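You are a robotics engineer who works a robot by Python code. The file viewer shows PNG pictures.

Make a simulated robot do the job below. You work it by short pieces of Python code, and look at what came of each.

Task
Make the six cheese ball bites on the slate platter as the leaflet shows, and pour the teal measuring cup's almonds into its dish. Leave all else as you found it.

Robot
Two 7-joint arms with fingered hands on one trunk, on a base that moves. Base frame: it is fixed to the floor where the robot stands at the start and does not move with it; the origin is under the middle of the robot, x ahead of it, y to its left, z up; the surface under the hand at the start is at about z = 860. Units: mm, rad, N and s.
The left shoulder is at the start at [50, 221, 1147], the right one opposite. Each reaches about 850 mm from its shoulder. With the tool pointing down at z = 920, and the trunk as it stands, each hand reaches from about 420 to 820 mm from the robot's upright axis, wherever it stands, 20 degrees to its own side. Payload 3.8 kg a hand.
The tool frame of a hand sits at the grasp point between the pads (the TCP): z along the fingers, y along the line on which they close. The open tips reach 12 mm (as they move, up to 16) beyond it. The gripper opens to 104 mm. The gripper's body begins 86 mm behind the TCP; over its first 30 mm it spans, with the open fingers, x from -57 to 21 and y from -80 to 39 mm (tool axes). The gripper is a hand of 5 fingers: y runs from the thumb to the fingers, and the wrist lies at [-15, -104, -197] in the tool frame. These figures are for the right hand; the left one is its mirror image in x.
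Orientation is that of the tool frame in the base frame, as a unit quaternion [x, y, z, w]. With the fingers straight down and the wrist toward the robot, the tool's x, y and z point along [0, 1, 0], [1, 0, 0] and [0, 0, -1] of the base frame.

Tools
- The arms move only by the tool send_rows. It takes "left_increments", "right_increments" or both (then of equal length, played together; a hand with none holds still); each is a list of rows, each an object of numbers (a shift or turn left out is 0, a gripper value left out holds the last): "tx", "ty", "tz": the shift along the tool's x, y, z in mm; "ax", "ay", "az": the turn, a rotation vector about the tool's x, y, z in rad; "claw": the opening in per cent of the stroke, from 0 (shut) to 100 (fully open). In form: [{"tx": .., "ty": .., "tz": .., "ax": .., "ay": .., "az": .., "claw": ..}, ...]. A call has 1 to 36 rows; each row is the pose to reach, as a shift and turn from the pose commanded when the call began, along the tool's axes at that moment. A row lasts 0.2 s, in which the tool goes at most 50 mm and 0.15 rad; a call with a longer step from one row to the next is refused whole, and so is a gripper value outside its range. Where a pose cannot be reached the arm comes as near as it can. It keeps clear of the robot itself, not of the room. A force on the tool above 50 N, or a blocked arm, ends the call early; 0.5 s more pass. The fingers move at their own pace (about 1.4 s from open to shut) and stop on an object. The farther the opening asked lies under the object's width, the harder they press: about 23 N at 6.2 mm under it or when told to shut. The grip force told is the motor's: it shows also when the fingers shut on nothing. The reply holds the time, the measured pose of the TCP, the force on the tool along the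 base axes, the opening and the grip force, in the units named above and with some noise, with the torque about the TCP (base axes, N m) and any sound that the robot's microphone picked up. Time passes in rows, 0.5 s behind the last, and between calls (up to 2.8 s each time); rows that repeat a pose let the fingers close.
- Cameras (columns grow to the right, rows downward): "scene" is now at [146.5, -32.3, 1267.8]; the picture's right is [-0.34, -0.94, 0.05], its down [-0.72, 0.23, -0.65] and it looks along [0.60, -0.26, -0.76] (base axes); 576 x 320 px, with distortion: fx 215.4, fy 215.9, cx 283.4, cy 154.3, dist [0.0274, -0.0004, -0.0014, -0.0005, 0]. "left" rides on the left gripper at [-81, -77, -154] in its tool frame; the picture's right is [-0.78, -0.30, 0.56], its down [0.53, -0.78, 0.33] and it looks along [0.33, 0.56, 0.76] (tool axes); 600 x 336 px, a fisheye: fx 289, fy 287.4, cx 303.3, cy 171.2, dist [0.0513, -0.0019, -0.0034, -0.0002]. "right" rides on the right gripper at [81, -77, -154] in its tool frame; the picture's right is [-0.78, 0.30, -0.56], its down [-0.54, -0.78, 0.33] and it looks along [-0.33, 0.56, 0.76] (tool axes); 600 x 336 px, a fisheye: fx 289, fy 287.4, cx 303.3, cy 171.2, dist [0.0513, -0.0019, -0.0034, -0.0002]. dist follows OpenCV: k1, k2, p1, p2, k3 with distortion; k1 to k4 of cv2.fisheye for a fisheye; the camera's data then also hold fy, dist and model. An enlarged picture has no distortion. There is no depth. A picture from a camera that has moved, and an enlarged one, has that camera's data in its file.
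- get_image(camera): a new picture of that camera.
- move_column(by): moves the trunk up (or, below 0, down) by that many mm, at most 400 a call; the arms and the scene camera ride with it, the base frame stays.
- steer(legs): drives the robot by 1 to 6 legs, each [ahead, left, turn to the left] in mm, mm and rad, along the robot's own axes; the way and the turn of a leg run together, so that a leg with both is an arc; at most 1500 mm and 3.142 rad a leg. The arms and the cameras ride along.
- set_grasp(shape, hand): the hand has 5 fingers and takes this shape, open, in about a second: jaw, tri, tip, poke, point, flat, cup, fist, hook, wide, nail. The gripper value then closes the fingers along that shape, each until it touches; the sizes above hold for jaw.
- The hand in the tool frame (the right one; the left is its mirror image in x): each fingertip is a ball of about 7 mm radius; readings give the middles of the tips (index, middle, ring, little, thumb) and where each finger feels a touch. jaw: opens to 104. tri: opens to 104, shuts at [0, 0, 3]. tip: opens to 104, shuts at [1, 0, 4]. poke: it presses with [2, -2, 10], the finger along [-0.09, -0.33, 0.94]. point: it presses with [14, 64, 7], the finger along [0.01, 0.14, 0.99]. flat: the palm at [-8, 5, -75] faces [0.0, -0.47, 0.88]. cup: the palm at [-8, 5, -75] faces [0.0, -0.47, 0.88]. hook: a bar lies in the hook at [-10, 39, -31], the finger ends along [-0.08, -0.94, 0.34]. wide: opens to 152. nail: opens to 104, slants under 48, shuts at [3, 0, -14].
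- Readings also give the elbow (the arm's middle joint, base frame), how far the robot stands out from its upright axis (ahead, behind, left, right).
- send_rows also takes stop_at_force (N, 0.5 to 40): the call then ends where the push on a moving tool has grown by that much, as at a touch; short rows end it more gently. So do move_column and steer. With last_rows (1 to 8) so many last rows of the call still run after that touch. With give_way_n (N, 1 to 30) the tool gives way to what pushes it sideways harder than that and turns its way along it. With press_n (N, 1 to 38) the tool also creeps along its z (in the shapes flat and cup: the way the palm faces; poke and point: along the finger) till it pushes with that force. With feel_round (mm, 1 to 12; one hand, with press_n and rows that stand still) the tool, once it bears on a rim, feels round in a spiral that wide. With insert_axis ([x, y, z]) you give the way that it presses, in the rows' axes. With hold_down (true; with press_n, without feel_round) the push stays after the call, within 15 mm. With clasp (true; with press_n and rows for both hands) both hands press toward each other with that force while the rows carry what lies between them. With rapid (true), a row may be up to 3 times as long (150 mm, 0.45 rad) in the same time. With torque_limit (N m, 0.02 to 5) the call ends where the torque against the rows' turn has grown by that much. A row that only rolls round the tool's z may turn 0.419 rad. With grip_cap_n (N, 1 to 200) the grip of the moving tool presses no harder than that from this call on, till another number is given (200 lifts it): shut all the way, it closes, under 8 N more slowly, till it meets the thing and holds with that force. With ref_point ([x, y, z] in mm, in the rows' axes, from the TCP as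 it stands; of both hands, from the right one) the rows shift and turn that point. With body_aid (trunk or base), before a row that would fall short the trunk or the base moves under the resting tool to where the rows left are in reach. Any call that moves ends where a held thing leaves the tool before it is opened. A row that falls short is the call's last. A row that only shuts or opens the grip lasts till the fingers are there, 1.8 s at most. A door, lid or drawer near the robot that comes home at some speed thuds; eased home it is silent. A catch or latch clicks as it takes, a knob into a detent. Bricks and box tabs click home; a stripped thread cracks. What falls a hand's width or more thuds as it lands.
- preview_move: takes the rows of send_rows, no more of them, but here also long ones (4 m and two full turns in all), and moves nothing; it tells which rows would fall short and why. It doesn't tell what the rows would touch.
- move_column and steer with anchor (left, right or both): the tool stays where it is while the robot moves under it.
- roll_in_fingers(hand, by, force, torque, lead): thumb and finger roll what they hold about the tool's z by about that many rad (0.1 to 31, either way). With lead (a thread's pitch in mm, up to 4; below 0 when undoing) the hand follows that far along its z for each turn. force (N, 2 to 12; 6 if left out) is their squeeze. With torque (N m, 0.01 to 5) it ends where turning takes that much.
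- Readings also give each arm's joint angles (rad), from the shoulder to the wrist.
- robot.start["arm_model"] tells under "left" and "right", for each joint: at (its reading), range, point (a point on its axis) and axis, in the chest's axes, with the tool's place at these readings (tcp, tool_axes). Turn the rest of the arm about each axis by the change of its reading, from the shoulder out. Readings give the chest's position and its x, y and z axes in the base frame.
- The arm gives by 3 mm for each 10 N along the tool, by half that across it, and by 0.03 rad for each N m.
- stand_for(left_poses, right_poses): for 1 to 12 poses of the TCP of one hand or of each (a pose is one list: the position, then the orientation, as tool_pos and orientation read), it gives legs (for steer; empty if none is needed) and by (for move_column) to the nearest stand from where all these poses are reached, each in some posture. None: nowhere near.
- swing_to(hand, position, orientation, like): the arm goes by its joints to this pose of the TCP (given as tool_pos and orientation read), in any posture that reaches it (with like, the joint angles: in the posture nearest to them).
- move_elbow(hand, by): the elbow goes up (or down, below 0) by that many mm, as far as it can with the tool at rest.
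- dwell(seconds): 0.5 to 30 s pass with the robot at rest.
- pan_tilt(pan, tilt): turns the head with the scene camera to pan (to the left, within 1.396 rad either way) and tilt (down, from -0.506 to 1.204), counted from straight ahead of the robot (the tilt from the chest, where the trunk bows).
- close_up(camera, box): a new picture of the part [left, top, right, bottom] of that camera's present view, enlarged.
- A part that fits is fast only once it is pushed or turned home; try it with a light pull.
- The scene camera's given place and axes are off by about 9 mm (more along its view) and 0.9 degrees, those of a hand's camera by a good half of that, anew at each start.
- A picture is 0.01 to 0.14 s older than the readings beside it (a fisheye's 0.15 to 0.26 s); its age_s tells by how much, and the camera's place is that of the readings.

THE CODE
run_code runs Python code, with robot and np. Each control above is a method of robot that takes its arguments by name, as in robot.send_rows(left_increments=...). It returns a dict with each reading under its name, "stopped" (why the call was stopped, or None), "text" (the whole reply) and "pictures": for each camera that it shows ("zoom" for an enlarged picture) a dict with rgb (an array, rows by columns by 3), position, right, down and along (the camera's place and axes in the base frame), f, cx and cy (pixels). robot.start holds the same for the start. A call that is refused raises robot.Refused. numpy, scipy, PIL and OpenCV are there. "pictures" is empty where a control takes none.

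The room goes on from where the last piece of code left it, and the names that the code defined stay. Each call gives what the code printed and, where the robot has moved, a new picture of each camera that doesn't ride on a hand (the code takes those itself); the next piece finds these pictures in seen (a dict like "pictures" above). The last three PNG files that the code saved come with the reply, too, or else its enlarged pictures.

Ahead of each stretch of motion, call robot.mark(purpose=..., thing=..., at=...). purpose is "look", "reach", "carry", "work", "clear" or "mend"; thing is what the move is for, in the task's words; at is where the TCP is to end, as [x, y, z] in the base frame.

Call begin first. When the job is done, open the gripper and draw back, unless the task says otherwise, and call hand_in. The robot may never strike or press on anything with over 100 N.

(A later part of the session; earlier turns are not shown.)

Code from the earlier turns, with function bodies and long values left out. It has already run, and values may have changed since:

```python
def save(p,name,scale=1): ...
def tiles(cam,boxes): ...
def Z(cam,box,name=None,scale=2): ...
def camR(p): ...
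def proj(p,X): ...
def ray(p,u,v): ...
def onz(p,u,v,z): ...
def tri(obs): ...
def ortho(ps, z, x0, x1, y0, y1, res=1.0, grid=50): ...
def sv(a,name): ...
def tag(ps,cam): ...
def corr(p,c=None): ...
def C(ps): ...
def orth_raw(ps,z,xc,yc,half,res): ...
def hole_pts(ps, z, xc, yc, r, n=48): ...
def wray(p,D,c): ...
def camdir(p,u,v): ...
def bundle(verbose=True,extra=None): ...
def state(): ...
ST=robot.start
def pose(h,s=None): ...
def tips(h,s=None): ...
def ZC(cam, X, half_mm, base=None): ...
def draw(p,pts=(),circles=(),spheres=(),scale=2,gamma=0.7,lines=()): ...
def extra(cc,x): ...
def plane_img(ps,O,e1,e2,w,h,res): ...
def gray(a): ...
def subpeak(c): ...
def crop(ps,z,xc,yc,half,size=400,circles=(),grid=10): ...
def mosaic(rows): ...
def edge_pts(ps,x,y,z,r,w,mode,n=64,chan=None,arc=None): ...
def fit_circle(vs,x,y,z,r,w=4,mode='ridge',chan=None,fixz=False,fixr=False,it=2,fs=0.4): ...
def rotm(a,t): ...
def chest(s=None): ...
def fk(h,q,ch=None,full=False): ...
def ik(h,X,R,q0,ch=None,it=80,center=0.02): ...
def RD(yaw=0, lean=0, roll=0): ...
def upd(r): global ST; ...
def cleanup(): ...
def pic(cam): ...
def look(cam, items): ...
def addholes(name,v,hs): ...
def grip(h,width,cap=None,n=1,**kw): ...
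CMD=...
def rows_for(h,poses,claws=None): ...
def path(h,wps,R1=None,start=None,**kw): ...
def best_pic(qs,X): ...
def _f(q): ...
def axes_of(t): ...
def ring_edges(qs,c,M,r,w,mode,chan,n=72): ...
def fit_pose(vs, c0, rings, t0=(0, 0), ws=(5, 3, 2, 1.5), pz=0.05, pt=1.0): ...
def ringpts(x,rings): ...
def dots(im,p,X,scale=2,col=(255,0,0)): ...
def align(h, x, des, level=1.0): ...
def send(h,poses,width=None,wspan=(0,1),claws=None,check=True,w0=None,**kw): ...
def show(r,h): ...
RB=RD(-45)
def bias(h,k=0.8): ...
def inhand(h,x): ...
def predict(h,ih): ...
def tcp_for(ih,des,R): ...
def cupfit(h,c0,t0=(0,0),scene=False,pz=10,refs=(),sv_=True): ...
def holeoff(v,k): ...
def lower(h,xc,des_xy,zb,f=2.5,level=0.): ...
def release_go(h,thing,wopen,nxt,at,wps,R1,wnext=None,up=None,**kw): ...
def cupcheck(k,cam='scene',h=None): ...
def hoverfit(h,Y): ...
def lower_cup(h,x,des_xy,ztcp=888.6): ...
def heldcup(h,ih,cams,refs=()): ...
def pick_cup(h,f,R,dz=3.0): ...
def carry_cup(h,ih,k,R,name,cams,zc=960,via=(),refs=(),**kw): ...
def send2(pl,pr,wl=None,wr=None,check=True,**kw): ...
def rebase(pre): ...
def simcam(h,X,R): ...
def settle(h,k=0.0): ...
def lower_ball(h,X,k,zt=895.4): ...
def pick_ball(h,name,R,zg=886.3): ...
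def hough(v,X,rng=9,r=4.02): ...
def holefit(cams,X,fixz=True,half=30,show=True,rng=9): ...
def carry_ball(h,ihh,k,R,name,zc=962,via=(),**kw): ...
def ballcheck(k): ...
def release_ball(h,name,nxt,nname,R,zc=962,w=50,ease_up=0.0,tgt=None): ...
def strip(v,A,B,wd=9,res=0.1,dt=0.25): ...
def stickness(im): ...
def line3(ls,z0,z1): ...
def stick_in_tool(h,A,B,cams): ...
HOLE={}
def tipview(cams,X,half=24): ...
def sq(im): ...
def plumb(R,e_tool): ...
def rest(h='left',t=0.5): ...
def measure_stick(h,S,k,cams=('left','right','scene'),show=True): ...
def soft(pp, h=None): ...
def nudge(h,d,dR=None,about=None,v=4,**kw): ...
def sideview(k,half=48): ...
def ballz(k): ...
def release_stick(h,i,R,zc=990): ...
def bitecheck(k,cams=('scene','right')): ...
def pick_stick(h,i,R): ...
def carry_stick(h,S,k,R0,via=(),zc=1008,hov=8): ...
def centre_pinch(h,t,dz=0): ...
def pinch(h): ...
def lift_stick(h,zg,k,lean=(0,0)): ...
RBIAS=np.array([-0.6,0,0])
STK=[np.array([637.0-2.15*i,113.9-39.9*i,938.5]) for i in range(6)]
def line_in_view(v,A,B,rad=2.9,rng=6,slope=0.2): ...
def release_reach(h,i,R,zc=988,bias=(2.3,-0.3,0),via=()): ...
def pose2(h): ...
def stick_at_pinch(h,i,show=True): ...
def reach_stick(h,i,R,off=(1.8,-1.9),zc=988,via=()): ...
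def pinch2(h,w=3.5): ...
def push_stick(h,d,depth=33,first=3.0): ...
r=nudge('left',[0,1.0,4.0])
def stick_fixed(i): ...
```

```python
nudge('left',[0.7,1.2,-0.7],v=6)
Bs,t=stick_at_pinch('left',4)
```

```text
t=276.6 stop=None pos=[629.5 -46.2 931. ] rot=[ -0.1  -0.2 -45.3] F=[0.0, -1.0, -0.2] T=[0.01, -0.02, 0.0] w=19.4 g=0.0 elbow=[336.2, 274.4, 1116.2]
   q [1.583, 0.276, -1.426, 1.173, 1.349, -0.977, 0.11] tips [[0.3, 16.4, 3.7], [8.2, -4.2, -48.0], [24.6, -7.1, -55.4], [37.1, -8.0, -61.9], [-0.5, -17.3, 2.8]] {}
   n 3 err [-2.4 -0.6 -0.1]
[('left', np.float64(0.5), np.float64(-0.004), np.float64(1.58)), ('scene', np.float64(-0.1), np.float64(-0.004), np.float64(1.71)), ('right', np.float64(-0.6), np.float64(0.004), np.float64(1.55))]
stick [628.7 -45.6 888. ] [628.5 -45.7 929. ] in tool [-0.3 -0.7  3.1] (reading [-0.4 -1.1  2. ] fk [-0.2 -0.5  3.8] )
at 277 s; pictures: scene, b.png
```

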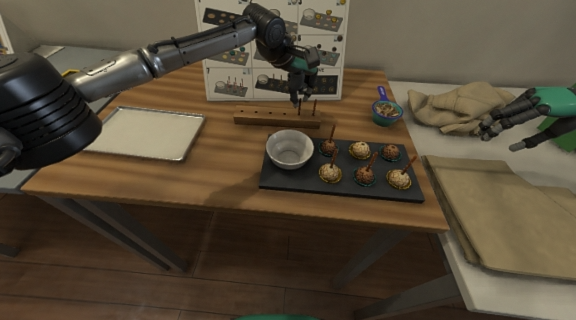

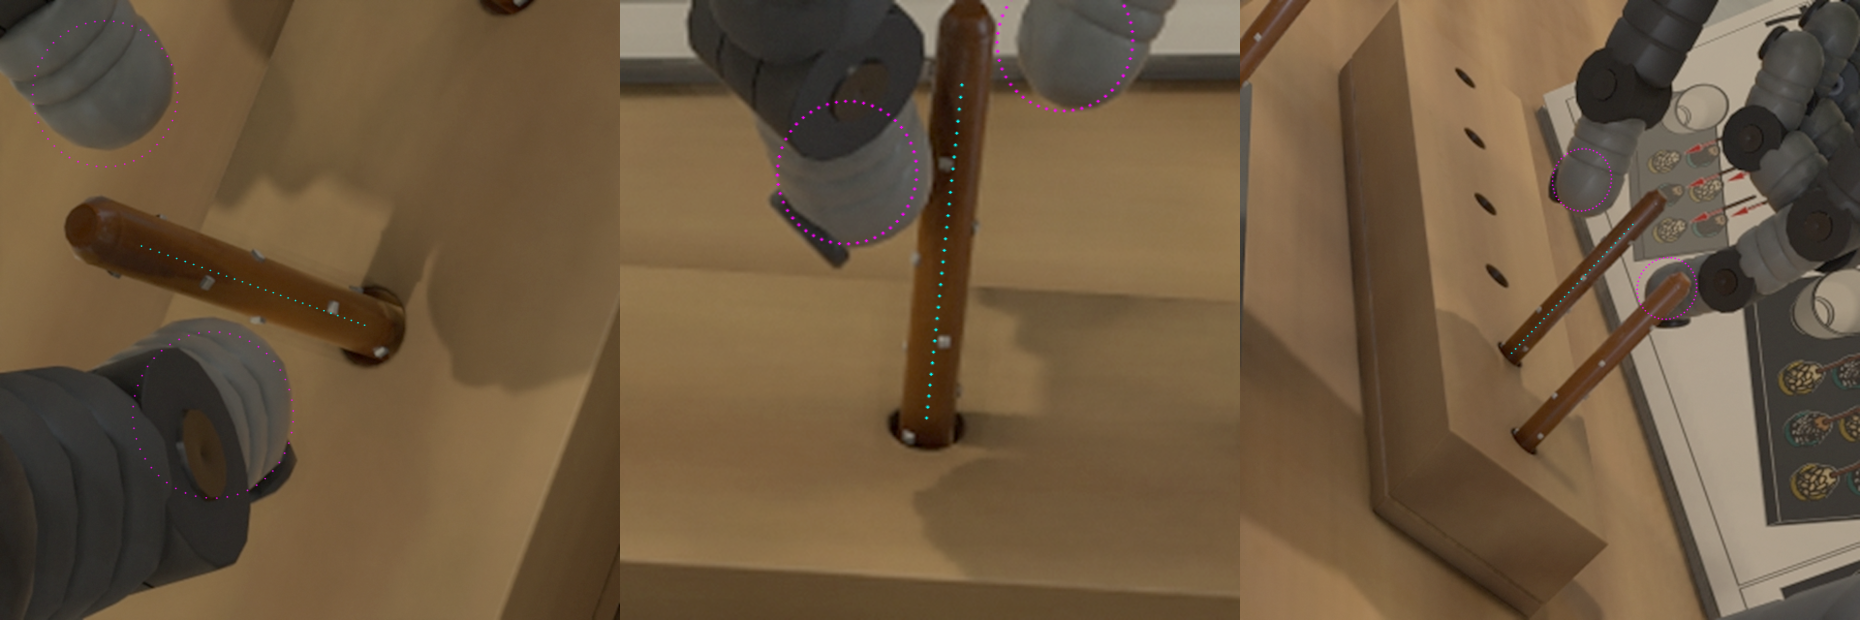

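```python
zg=pinch2('left',3.0)
```

```text
t=278.2 stop=None pos=[629.5 -46.2 931. ] rot=[ -0.1  -0.2 -45.3] F=[0.6, 0.4, 0.8] T=[-0.02, 0.0, 0.0] w=6.1 g=4.3 elbow=[336.2, 274.4, 1116.2]
   q [1.583, 0.278, -1.426, 1.173, 1.349, -0.977, 0.11] tips [[-2.2, 7.4, 2.5], [7.8, -3.8, -54.0], [25.1, -6.1, -61.0], [36.4, -8.3, -66.8], [-0.1, -9.0, 2.0]] {'left_mean force': [0.01, -0.03, -0.05], 'left_touch': [[0.0, 3.6, 2.7], None, None, None, [0.3, -2.8, 1.7]]}
touch minus tip, x: [2.2 0.4]
ok True
at 278 s; pictures: scene, c.png
```

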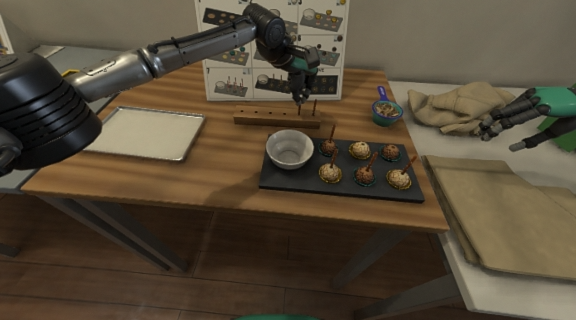

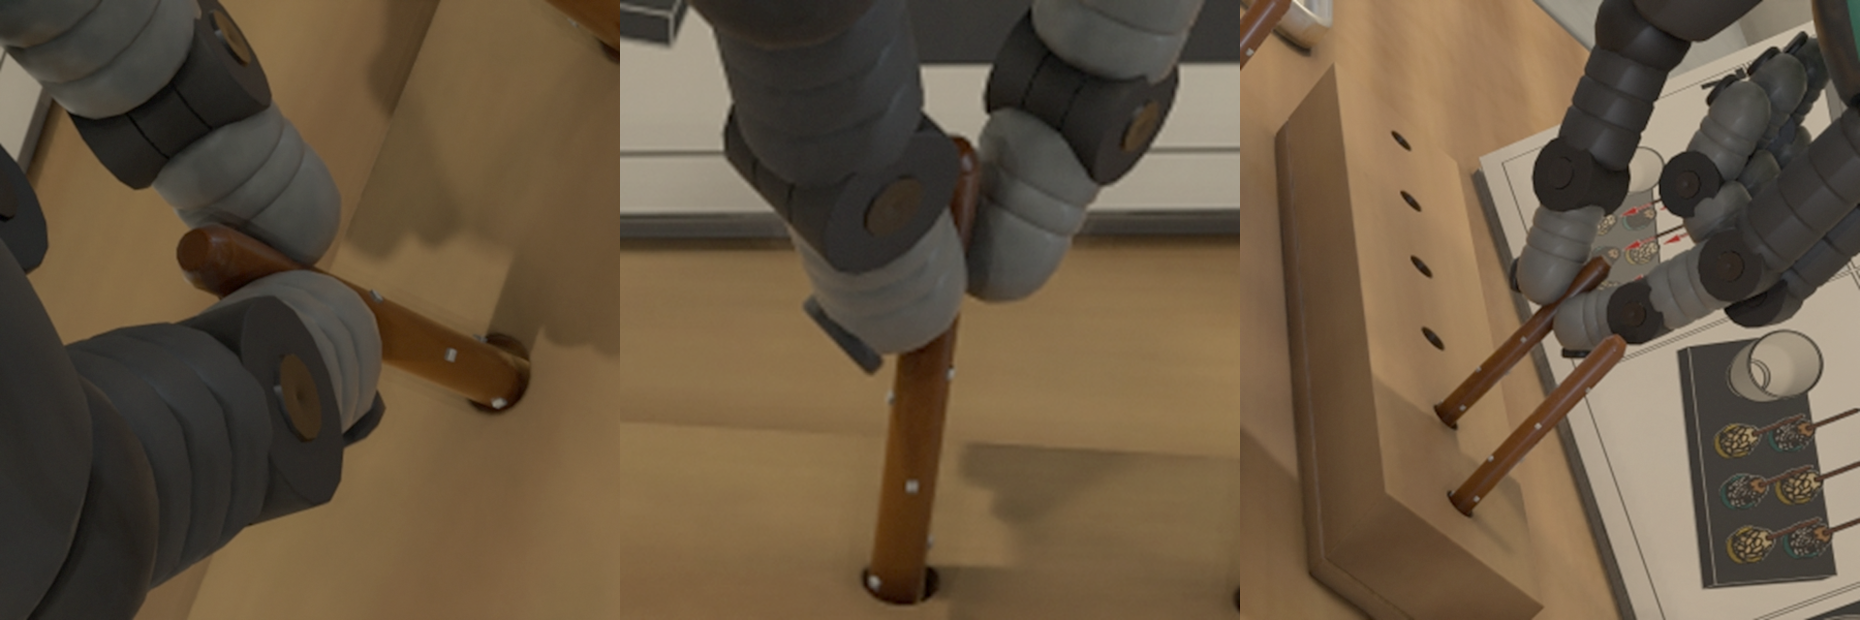

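```python
def carry_stick(h,S,k,R0,via=(),zc=1008,hov=4,bias=(5.3,-0.5,0)):
    R=plumb(R0,S[1]); t=HOLE[k]+[0,0,hov]-R.apply(S[0]); c=CMD[h][0]; t=t+np.array(bias)
    r=send(h,soft(path(h,[(c[0]-3,c[1],zc),*via,(t[0],t[1],zc),t],R,blend=25,v=34,rspan=(0.15,0.8)),h)); assert not r['stopped']
    return measure_stick(h,S,k)
S=lift_stick('left',zg,'B2')
assert ST.get('left_touch') and ST['left_touch'][0] and ST['left_touch'][4]
A,B=carry_stick('left',S,'B2',RB,hov=3)
```

```text
t=280.3 stop=None pos=[629.3 -45.  969.8] rot=[ -0.1  -0.2 -45.3] F=[-0.3, -0.3, 0.0] T=[0.03, -0.02, -0.02] w=7.1 g=3.8 elbow=[336.4, 275.2, 1136.3]
   q [1.653, 0.279, -1.417, 1.178, 1.398, -1.03, 0.112] tips [[-1.0, 9.3, 3.7], [7.8, -3.2, -55.9], [25.2, -4.7, -61.6], [36.9, -6.9, -68.5], [0.3, -8.6, 2.2]] {'left_touch': [[0.1, 1.6, 3.5], None, None, None, [0.5, -3.5, 1.9]]}
   n 8 err [-2.6  0.6  0.7]
[('left', np.float64(2.4), np.float64(-0.048), np.float64(1.35)), ('scene', np.float64(2.0), np.float64(-0.048), np.float64(1.67)), ('right', np.float64(0.2), np.float64(-0.06), np.float64(1.62))]
stick in tool [ 0.9 -3.3 66.5] [ 0.007 -0.069  0.998]
t=283.1 stop=None pos=[ 501.9 -190.5  977. ] rot=[ -2.1  -3.6 -45.5] F=[1.1, -0.2, 0.6] T=[0.01, 0.0, 0.02] w=5.1 g=3.5 elbow=[340.9, 222.1, 1148.6]
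   q [1.698, 0.099, -1.51, 1.487, 1.127, -1.044, 0.698] tips [[-1.0, 9.3, 3.7], [8.4, -2.3, -54.9], [25.2, -4.7, -61.6], [37.0, -5.6, -67.5], [0.0, -8.8, 3.0]] {'left_touch': [[-0.3, 2.0, 2.8], None, None, None, [-0.3, -4.8, 2.7]]}
   n 12 err [-3.2  0.2  1.5]
  left hole sc 0.76 anchor [-1.3  0.1 -0.7] stick c 0.4 m -0.008 sc 1.51
  right hole sc 0.98 anchor [-2.3  1.4  1. ] stick c 1.1 m -0.012 sc 1.64
  scene hole sc 0.99 anchor [-0.1 -0.1 -0. ] stick c -1.4 m 0.012 sc 1.5
['left', 'right', 'scene'] axis at hole level: off [-2.3  0.1] top leans (x,y) deg [ 0.9 -0. ] tip above 4.5
at 283 s; pictures: scene, b.png, a.png
```

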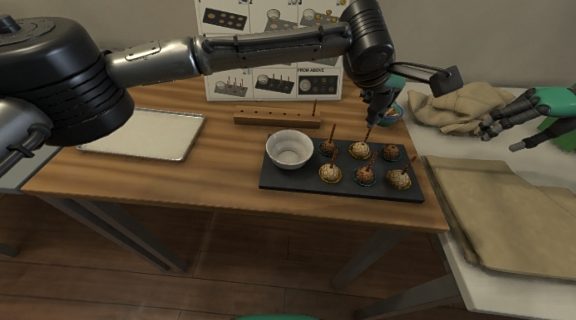

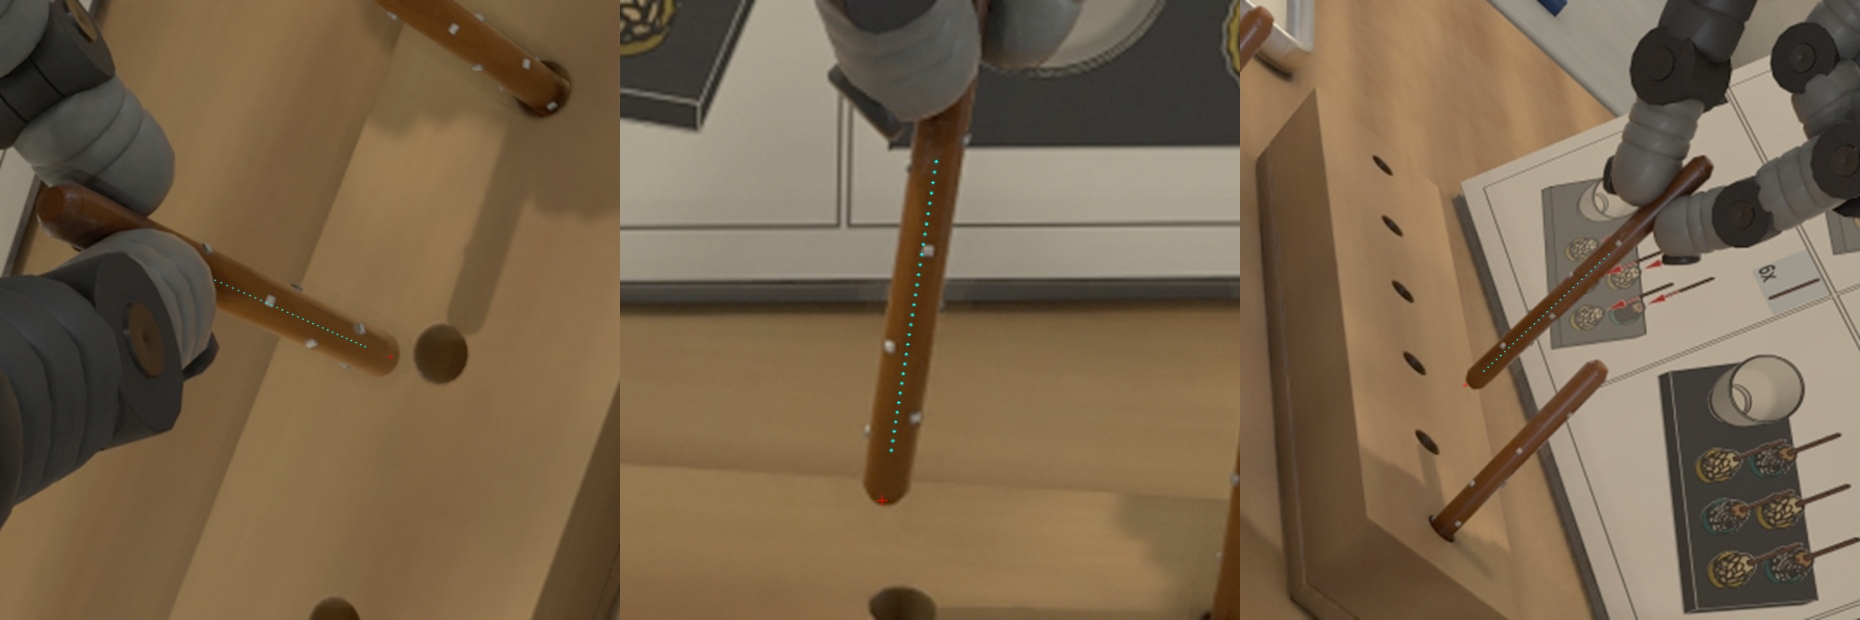

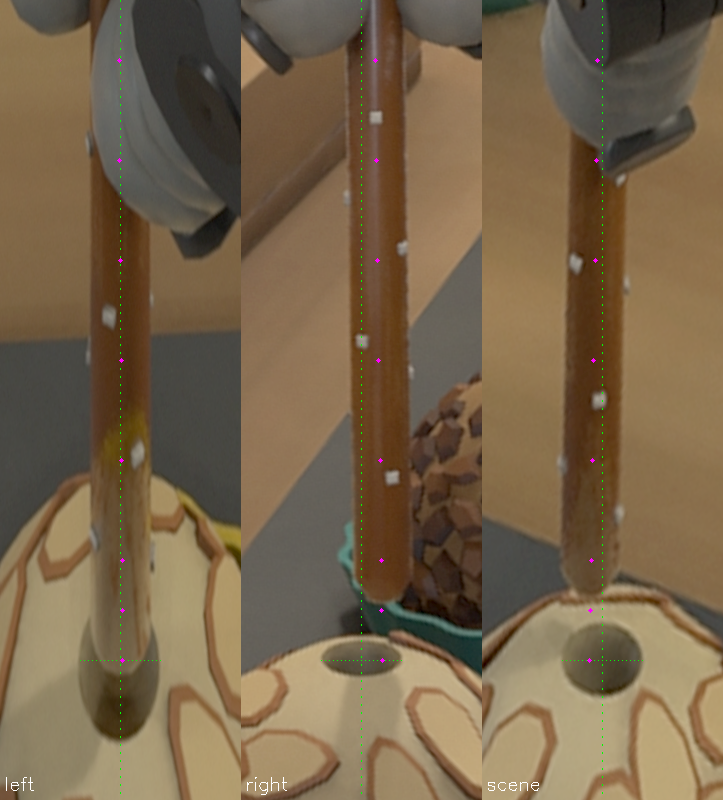

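```python
robot.mark(purpose='work',thing='pretzel stick',at=[504,-190,950])
r=push_stick('left',(2.1,0.1),depth=31,first=3.0)
bitecheck('B2')
```

```text
t=284.7 stop=stopped in row 5 (left hand): the force on the tool changed by as much as was asked; the commanded pose now lies on the row's line, as far along as the tool got pos=[ 503.5 -189.8  969. ] rot=[ -2.1  -3.6 -45.5] F=[0.7, -0.5, 0.0] T=[0.02, 0.02, -0.01] w=4.6 g=2.7 elbow=[340.0, 221.7, 1142.9]
   q [1.684, 0.098, -1.515, 1.478, 1.115, -1.035, 0.693] tips [[-1.0, 9.3, 3.7], [8.3, -3.1, -53.9], [25.2, -4.7, -61.6], [37.0, -5.6, -67.5], [0.0, -8.8, 3.0]] {'left_touch': [[1.2, 3.0, 3.4], None, None, None, [0.7, -3.0, 3.0]]}
   n 10 err [-3.7  0.8 24.5]
heard None [0.7, -0.5, 0.0]
at 285 s; pictures: scene, c.png
```

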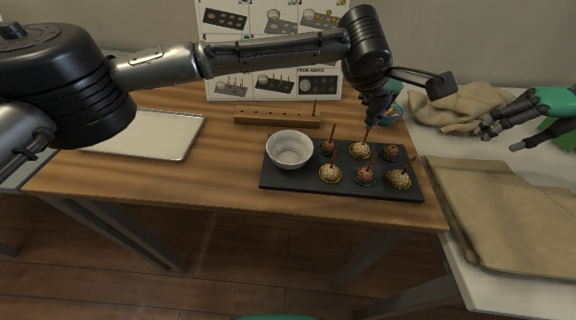

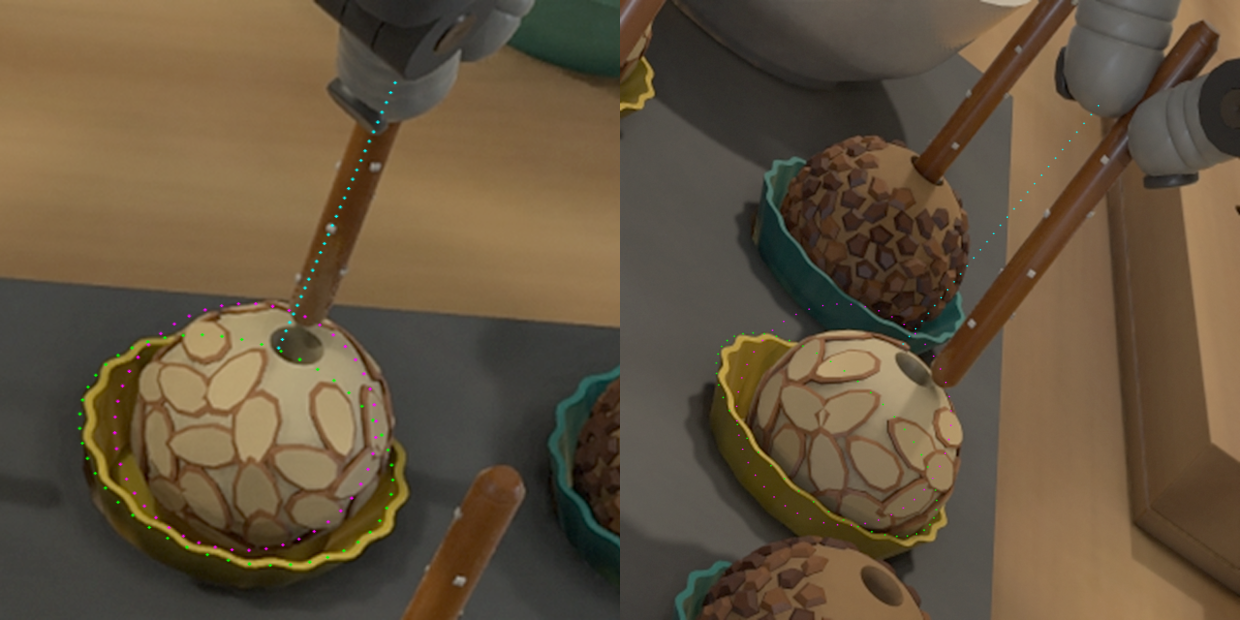

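```python
A,B=measure_stick('left',S,'B2'); sideview('B2')
```

```text
left hole sc 0.94 anchor [0.4 0.4 0.2] stick c -1.2 m 0.052 sc 1.19
  right hole sc 0.9 anchor [-2.1  1.2  0.9] stick c -3.0 m 0.04 sc 1.62
  scene hole sc 0.93 anchor [-0.1  0.  -0.1] stick c -0.8 m 0.04 sc 1.47
['left', 'right', 'scene'] axis at hole level: off [ 4.5 -1.8] top leans (x,y) deg [-1.2  3.2] tip above -3.5
at 285 s; pictures: a.png, b.png
```

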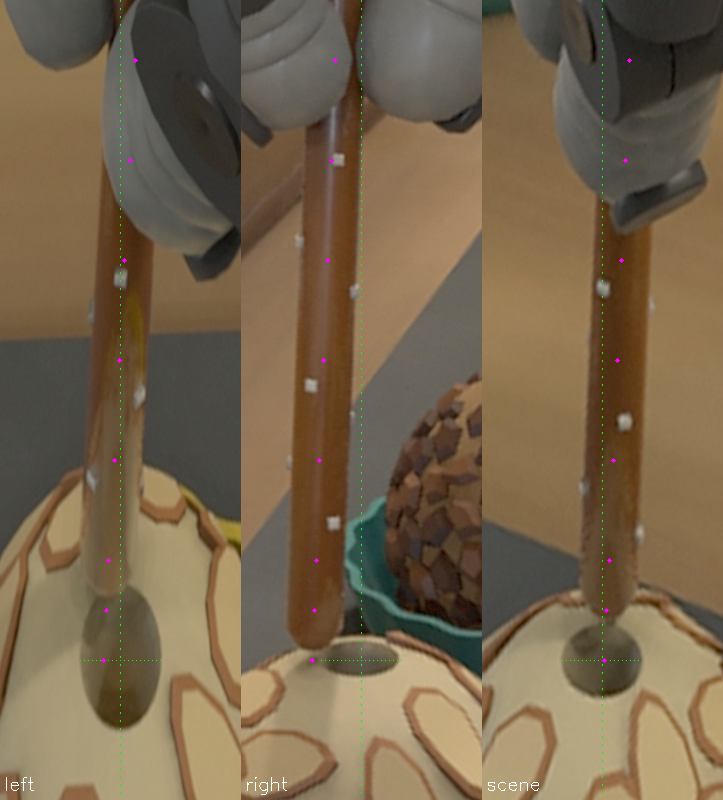

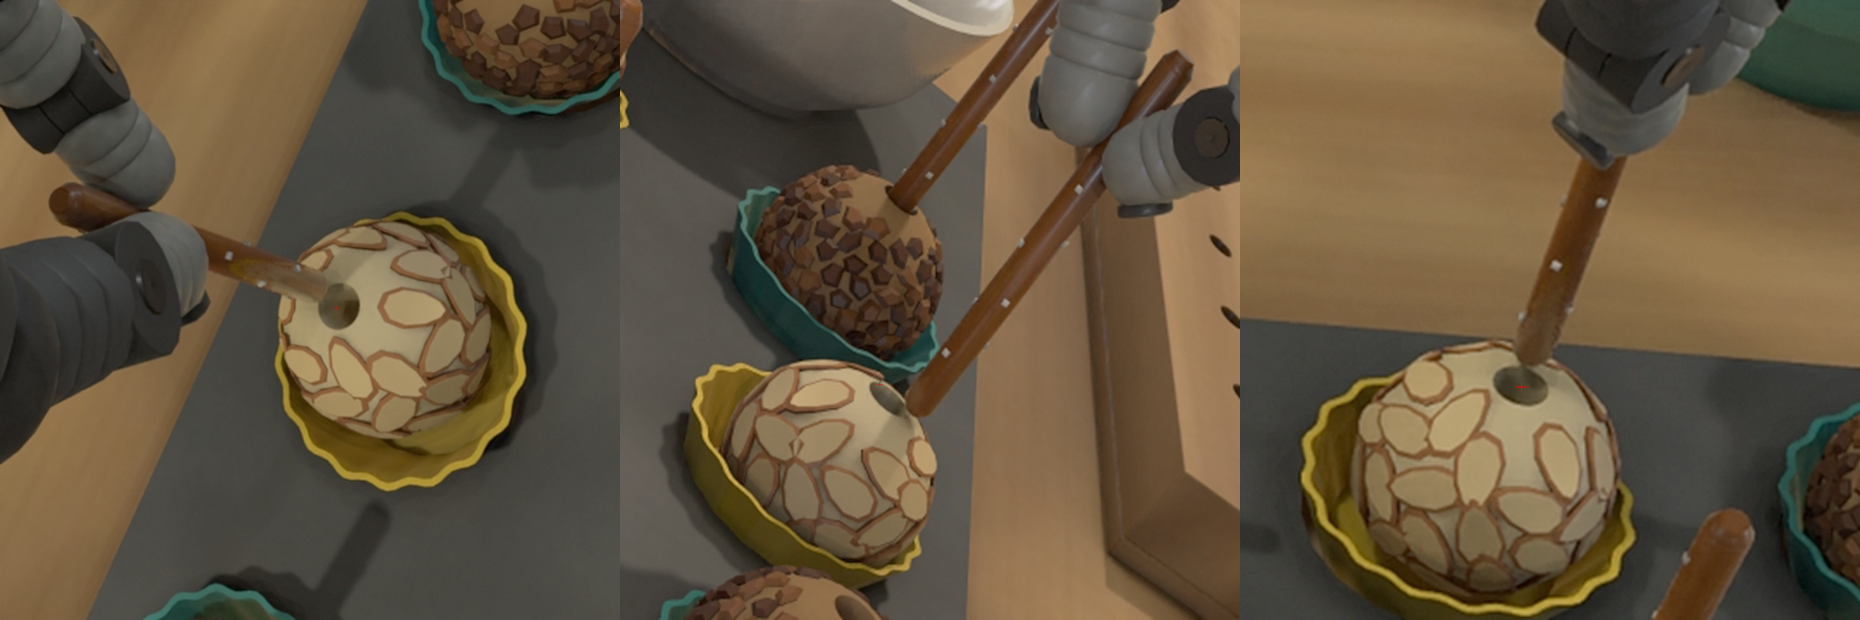

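```python
p,R=pose('left'); e=(A-B)/np.linalg.norm(A-B); tip=A-e*1.3
S=(R.inv().apply(tip-p),R.inv().apply(e)); print(S)
robot.mark(purpose='mend',thing='pretzel stick',at=[501,-191,971])
R1=plumb(R,S[1]); dR=R1*R.inv(); print(np.degrees(dR.as_rotvec()))
nudge('left',[-3.8,1.6,1.5],dR=dR,about=tip,v=3)
A,B=measure_stick('left',S,'B2')
```

```text
(array([ 0.1575, -0.9812, 61.8856]), array([-0.0145, -0.0159,  0.9998]))
[ 3.1483  1.1952 -0.    ]
t=285.8 stop=None pos=[ 502.2 -192.7  970.4] rot=[  0.7  -1.3 -45.2] F=[0.9, 0.3, 0.4] T=[0.03, -0.01, -0.02] w=4.9 g=3.5 elbow=[343.5, 206.2, 1150.3]
   q [1.705, 0.051, -1.517, 1.429, 1.15, -1.093, 0.672] tips [[-1.0, 9.3, 3.7], [8.3, -3.1, -53.9], [25.1, -6.5, -61.1], [37.0, -7.3, -67.4], [-0.2, -9.0, 2.6]] {'left_touch': [[1.2, 1.8, 2.6], None, None, None, [1.2, -2.0, 3.2]]}
   n 5 err [-2.5 -0.3 -0.2]
  left hole sc 0.77 anchor [-1.6  0.3 -0.8] stick c 0.5 m -0.016 sc 1.36
  right hole sc 0.99 anchor [-2.4  1.4  0.9] stick c -0.1 m -0.004 sc 1.65
  scene hole sc 0.87 anchor [ 0.  -0.   0.1] stick c -0.5 m 0.0 sc 1.52
['left', 'right', 'scene'] axis at hole level: off [-0.5 -0. ] top leans (x,y) deg [ 0.  -0.7] tip above 2.6
at 286 s; pictures: scene, a.png
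```

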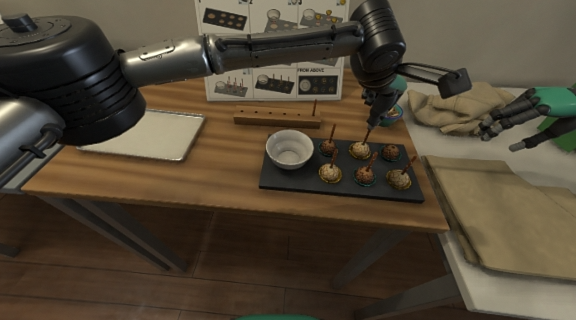

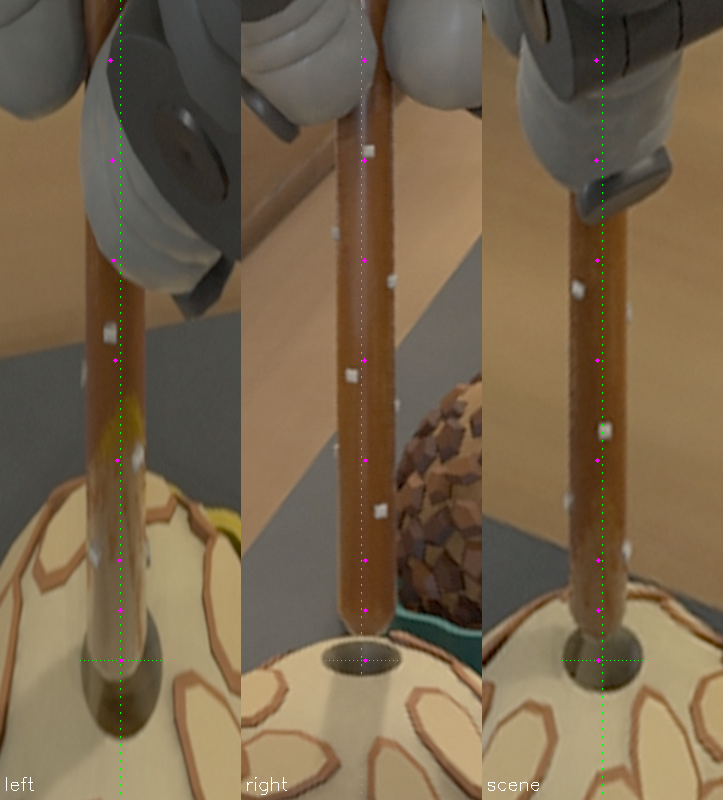

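```python
robot.mark(purpose='work',thing='pretzel stick',at=[502,-192,947])
r=push_stick('left',(0,0),depth=27,first=2.5)
bitecheck('B2')
```

```text
t=288.3 stop=stopped in row 9 (left hand): the force on the tool changed by as much as was asked; the commanded pose now lies on the row's line, as far along as the tool got pos=[ 501.4 -192.8  948.6] rot=[  0.7  -1.3 -45.2] F=[0.0, -0.6, 0.1] T=[0.0, 0.0, 0.02] w=3.7 g=4.4 elbow=[340.9, 210.0, 1140.0]
   q [1.669, 0.056, -1.538, 1.433, 1.11, -1.065, 0.684] tips [[-2.7, 4.4, 2.7], [8.1, -3.0, -56.0], [25.2, -5.1, -61.7], [37.1, -6.3, -68.4], [-1.3, -6.5, 1.8]] {'heard': 'snap'}
   n 9 err [-3.3 -0.4  5. ]
heard snap [0.0, -0.6, 0.1]
at 288 s; pictures: scene, c.png
```

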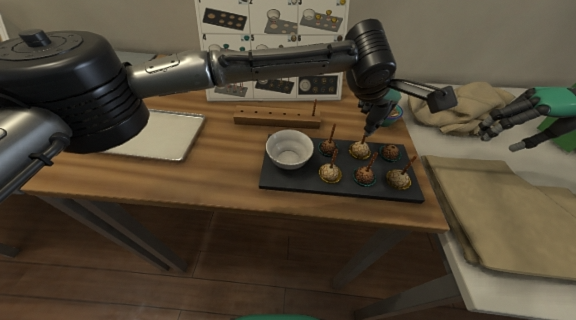

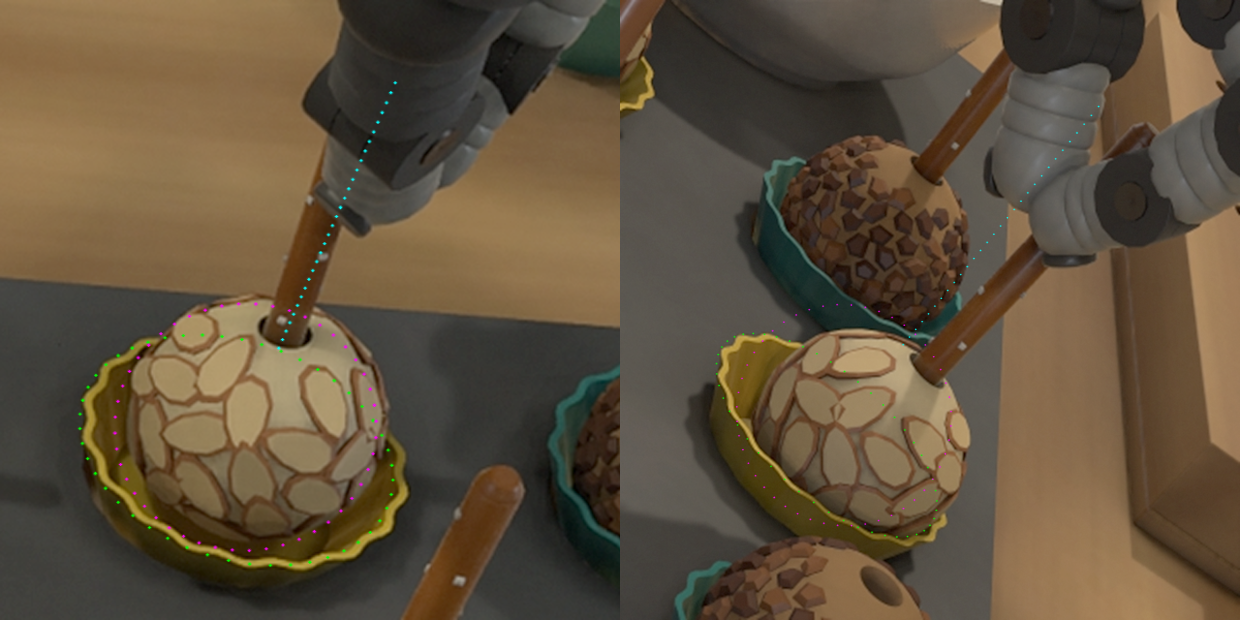

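```python
robot.mark(purpose='clear',thing='pretzel stick',at=[502,-192,985])
grip('left',22)
bitecheck('B2')
B5,ok=stick_fixed(5)
```

```text
t=289.1 stop=None pos=[ 501.4 -192.9  948.6] rot=[  0.7  -1.3 -45.2] F=[0.3, -0.4, 0.6] T=[0.02, -0.01, -0.02] w=21.2 g=0.1 elbow=[340.9, 210.0, 1140.0]
   q [1.669, 0.054, -1.538, 1.433, 1.11, -1.065, 0.684] tips [[-0.5, 17.0, 3.9], [9.1, -4.0, -47.2], [25.0, -6.4, -54.6], [36.0, -9.0, -61.8], [0.3, -18.2, 2.6]] {'left_mean force': [-0.08, -0.01, -0.08]}
[('scene', np.float64(-0.1), np.float64(-0.004), np.float64(1.63)), ('right', np.float64(-0.6), np.float64(0.0), np.float64(1.65))]
[626.4 -85.9 888. ] [626.3 -86.1 929. ] True
at 289 s; pictures: scene, c.png
```

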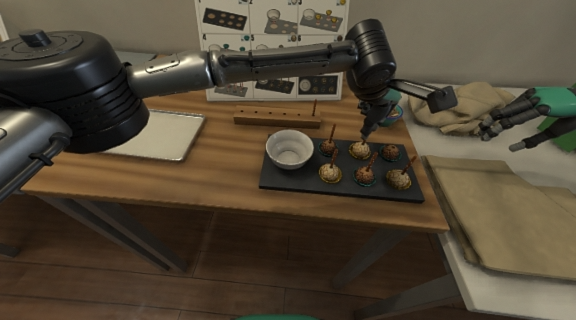

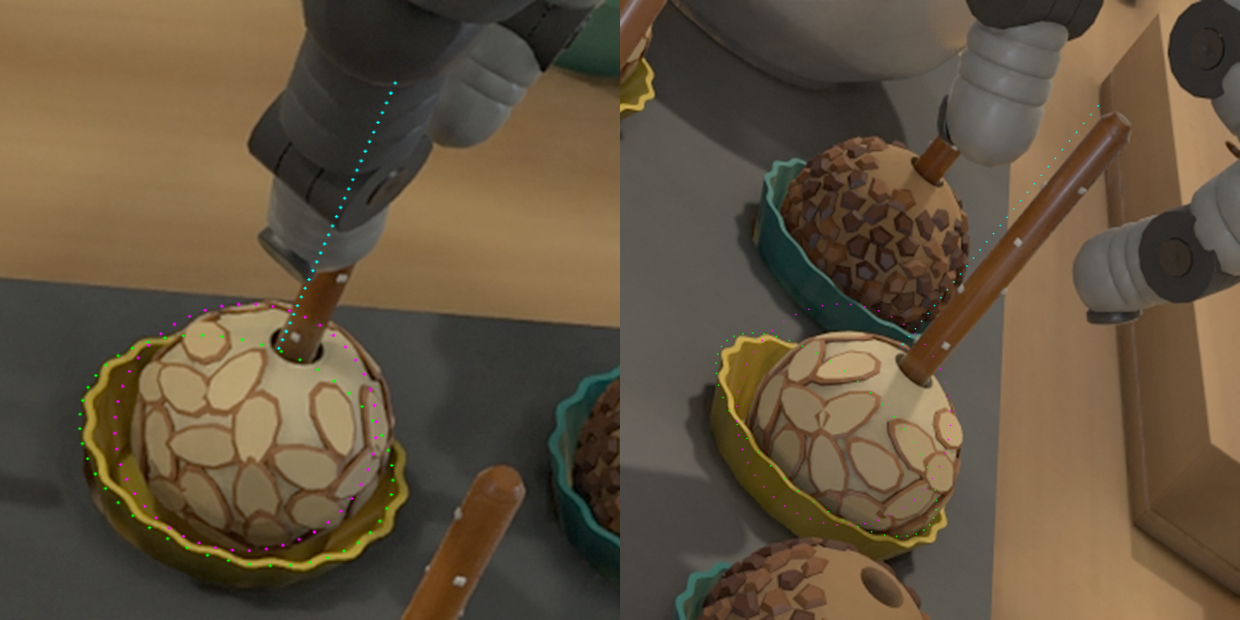

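```python
Bs,t=reach_stick('left',5,RB,off=(3.3,0.2))
bitecheck('B2')
```

```text
t=291.6 stop=None pos=[627.  -85.4 931.7] rot=[  0.2  -0.1 -45.1] F=[-1.0, 0.4, -0.1] T=[0.01, -0.01, -0.02] w=18.7 g=0.2 elbow=[339.2, 238.9, 1118.8]
   q [1.602, 0.161, -1.45, 1.084, 1.335, -0.97, 0.148] tips [[-0.2, 16.1, 4.1], [9.1, -4.0, -47.2], [25.0, -6.4, -54.6], [36.0, -9.0, -61.8], [-0.2, -17.8, 3.1]] {}
   n 11 err [-2.6  0.3 -0.1]
[('left', np.float64(0.1), np.float64(-0.008), np.float64(1.53)), ('scene', np.float64(-0.1), np.float64(-0.008), np.float64(1.58)), ('right', np.float64(-0.8), np.float64(0.004), np.float64(1.61))]
stick [626.7 -85.8 888. ] [626.3 -86.1 929. ] in tool [-1.   0.   3.4] (reading [-1.   0.   2.7] fk [-1.1  0.   3.7] )
at 292 s; pictures: scene, b.png, c.png
```

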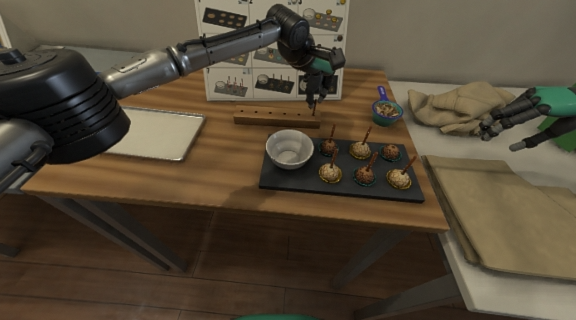

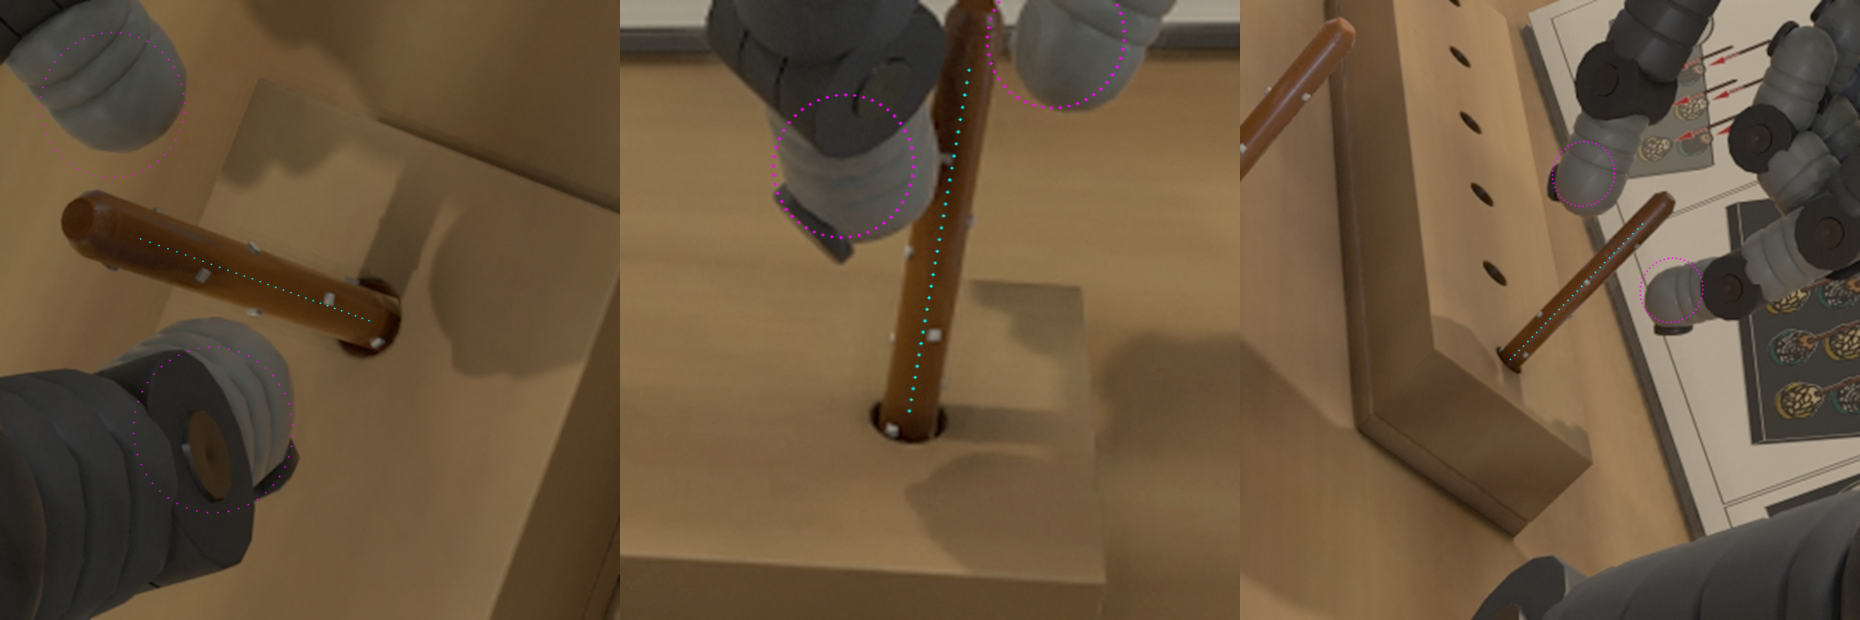

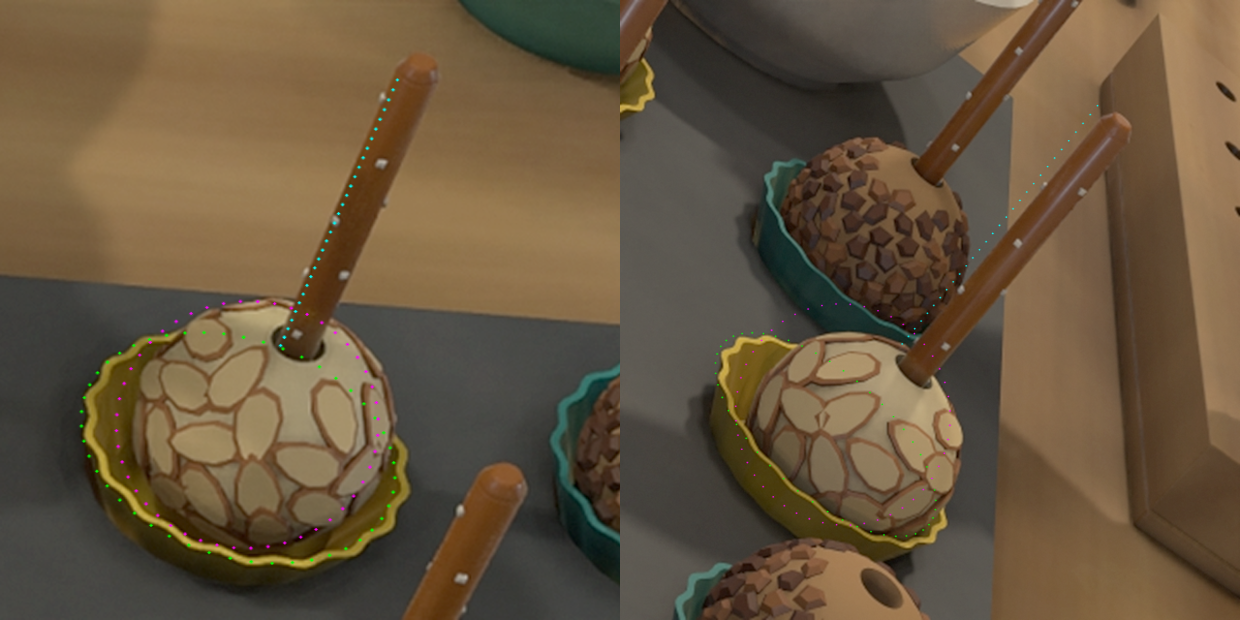

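```python
zg=pinch2('left',3.0)
```

```text
t=292.7 stop=None pos=[626.9 -85.3 931.8] rot=[  0.2  -0.1 -45.1] F=[0.1, -0.6, -0.3] T=[-0.05, -0.02, -0.04] w=2.5 g=5.1 elbow=[339.2, 238.9, 1118.8]
   q [1.602, 0.161, -1.45, 1.084, 1.335, -0.97, 0.148] tips [[-1.2, 6.4, 3.6], [9.6, -4.2, -48.4], [25.8, -7.2, -56.2], [36.8, -7.8, -62.1], [0.9, -10.5, 3.0]] {'left_mean force': [0.05, 0.1, -0.09], 'left_touch': [[0.6, 1.8, 4.2], None, None, None, [1.6, -4.2, 3.0]]}
touch minus tip, x: [1.8 0.7]
ok True
at 293 s; pictures: scene, c.png
```

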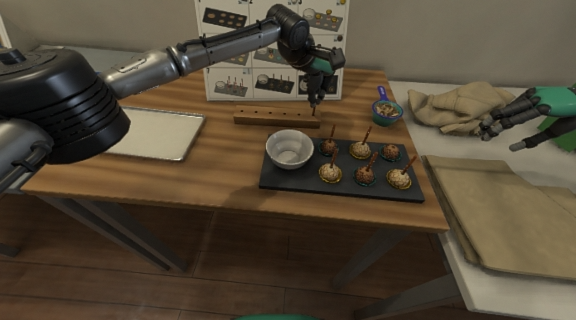

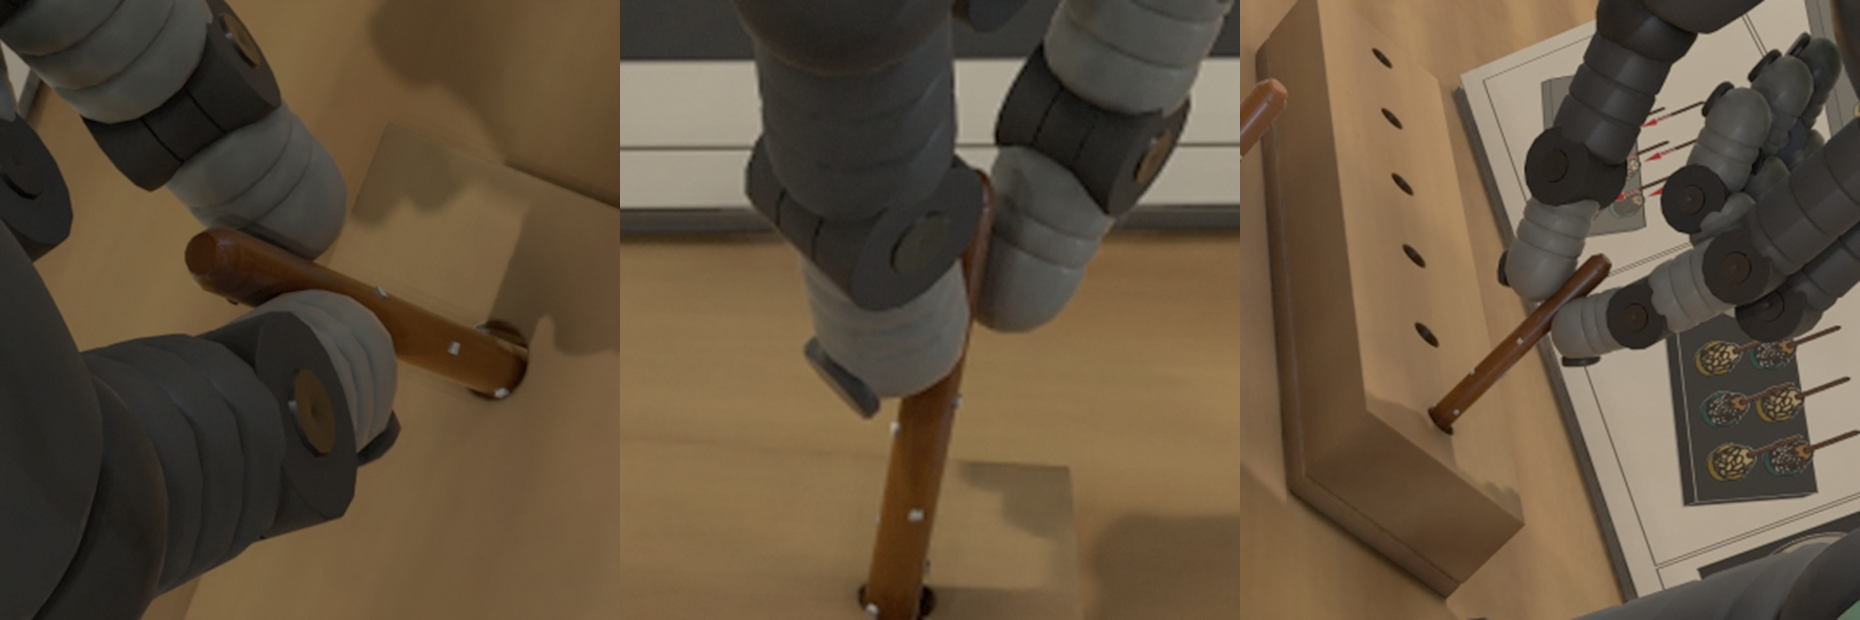

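```python
S=lift_stick('left',zg,'B3')
assert ST.get('left_touch') and ST['left_touch'][0] and ST['left_touch'][4]
A,B=carry_stick('left',S,'B3',RB,hov=7,via=[(555,-215,1008)],bias=(5.5,-0.5,0))
```

```text
t=294.9 stop=None pos=[627.4 -85.6 970.3] rot=[  0.2  -0.1 -45.1] F=[-0.2, 0.0, 0.1] T=[-0.01, 0.0, -0.01] w=1.7 g=3.1 elbow=[340.2, 244.6, 1135.8]
   q [1.651, 0.161, -1.41, 1.089, 1.358, -1.037, 0.145] tips [[-1.7, 7.5, 4.0], [9.1, -3.1, -55.7], [25.3, -5.9, -62.9], [36.8, -4.9, -68.8], [-0.1, -9.9, 2.9]] {'left_touch': [[-0.5, 2.1, 3.4], None, None, None, [1.1, -4.2, 2.6]]}
   n 8 err [-2.2  0.1  0.5]
[('left', np.float64(3.3), np.float64(-0.052), np.float64(1.33)), ('scene', np.float64(2.4), np.float64(-0.032), np.float64(1.59)), ('right', np.float64(2.2), np.float64(-0.072), np.float64(1.68))]
stick in tool [-0.3 -5.1 66.9] [-0.009 -0.074  0.997]
t=297.7 stop=None pos=[ 496.2 -259.8  979.7] rot=[ -0.9  -4.1 -45.2] F=[0.7, 0.3, 0.1] T=[0.04, -0.02, 0.0] w=1.5 g=0.3 elbow=[335.4, 150.7, 1165.6]
   q [1.768, -0.147, -1.566, 1.244, 1.162, -1.018, 0.726] tips [[-1.2, 8.4, 3.8], [9.3, -3.8, -49.2], [24.7, -6.0, -56.4], [36.5, -8.5, -61.3], [0.0, -10.8, 2.7]] {'left_touch': [[0.7, 1.9, 3.8], None, None, None, [1.4, -3.5, 2.9]]}
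   n 12 err [-2.8  0.3 -0.3]
  left hole sc 0.99 anchor [-0.3  1.6 -0.2] stick c -3.0 m 0.06 sc 1.43
  right hole sc 1.0 anchor [-2.6  1.7  1. ] stick c -3.1 m 0.072 sc 1.63
  scene hole sc 0.99 anchor [-0.1 -0.1 -0. ] stick c -0.8 m 0.028 sc 1.48
['left', 'right', 'scene'] axis at hole level: off [ 4.1 -3. ] top leans (x,y) deg [-2.7  3.4] tip above 6.7
at 298 s; pictures: scene, b.png, a.png
```

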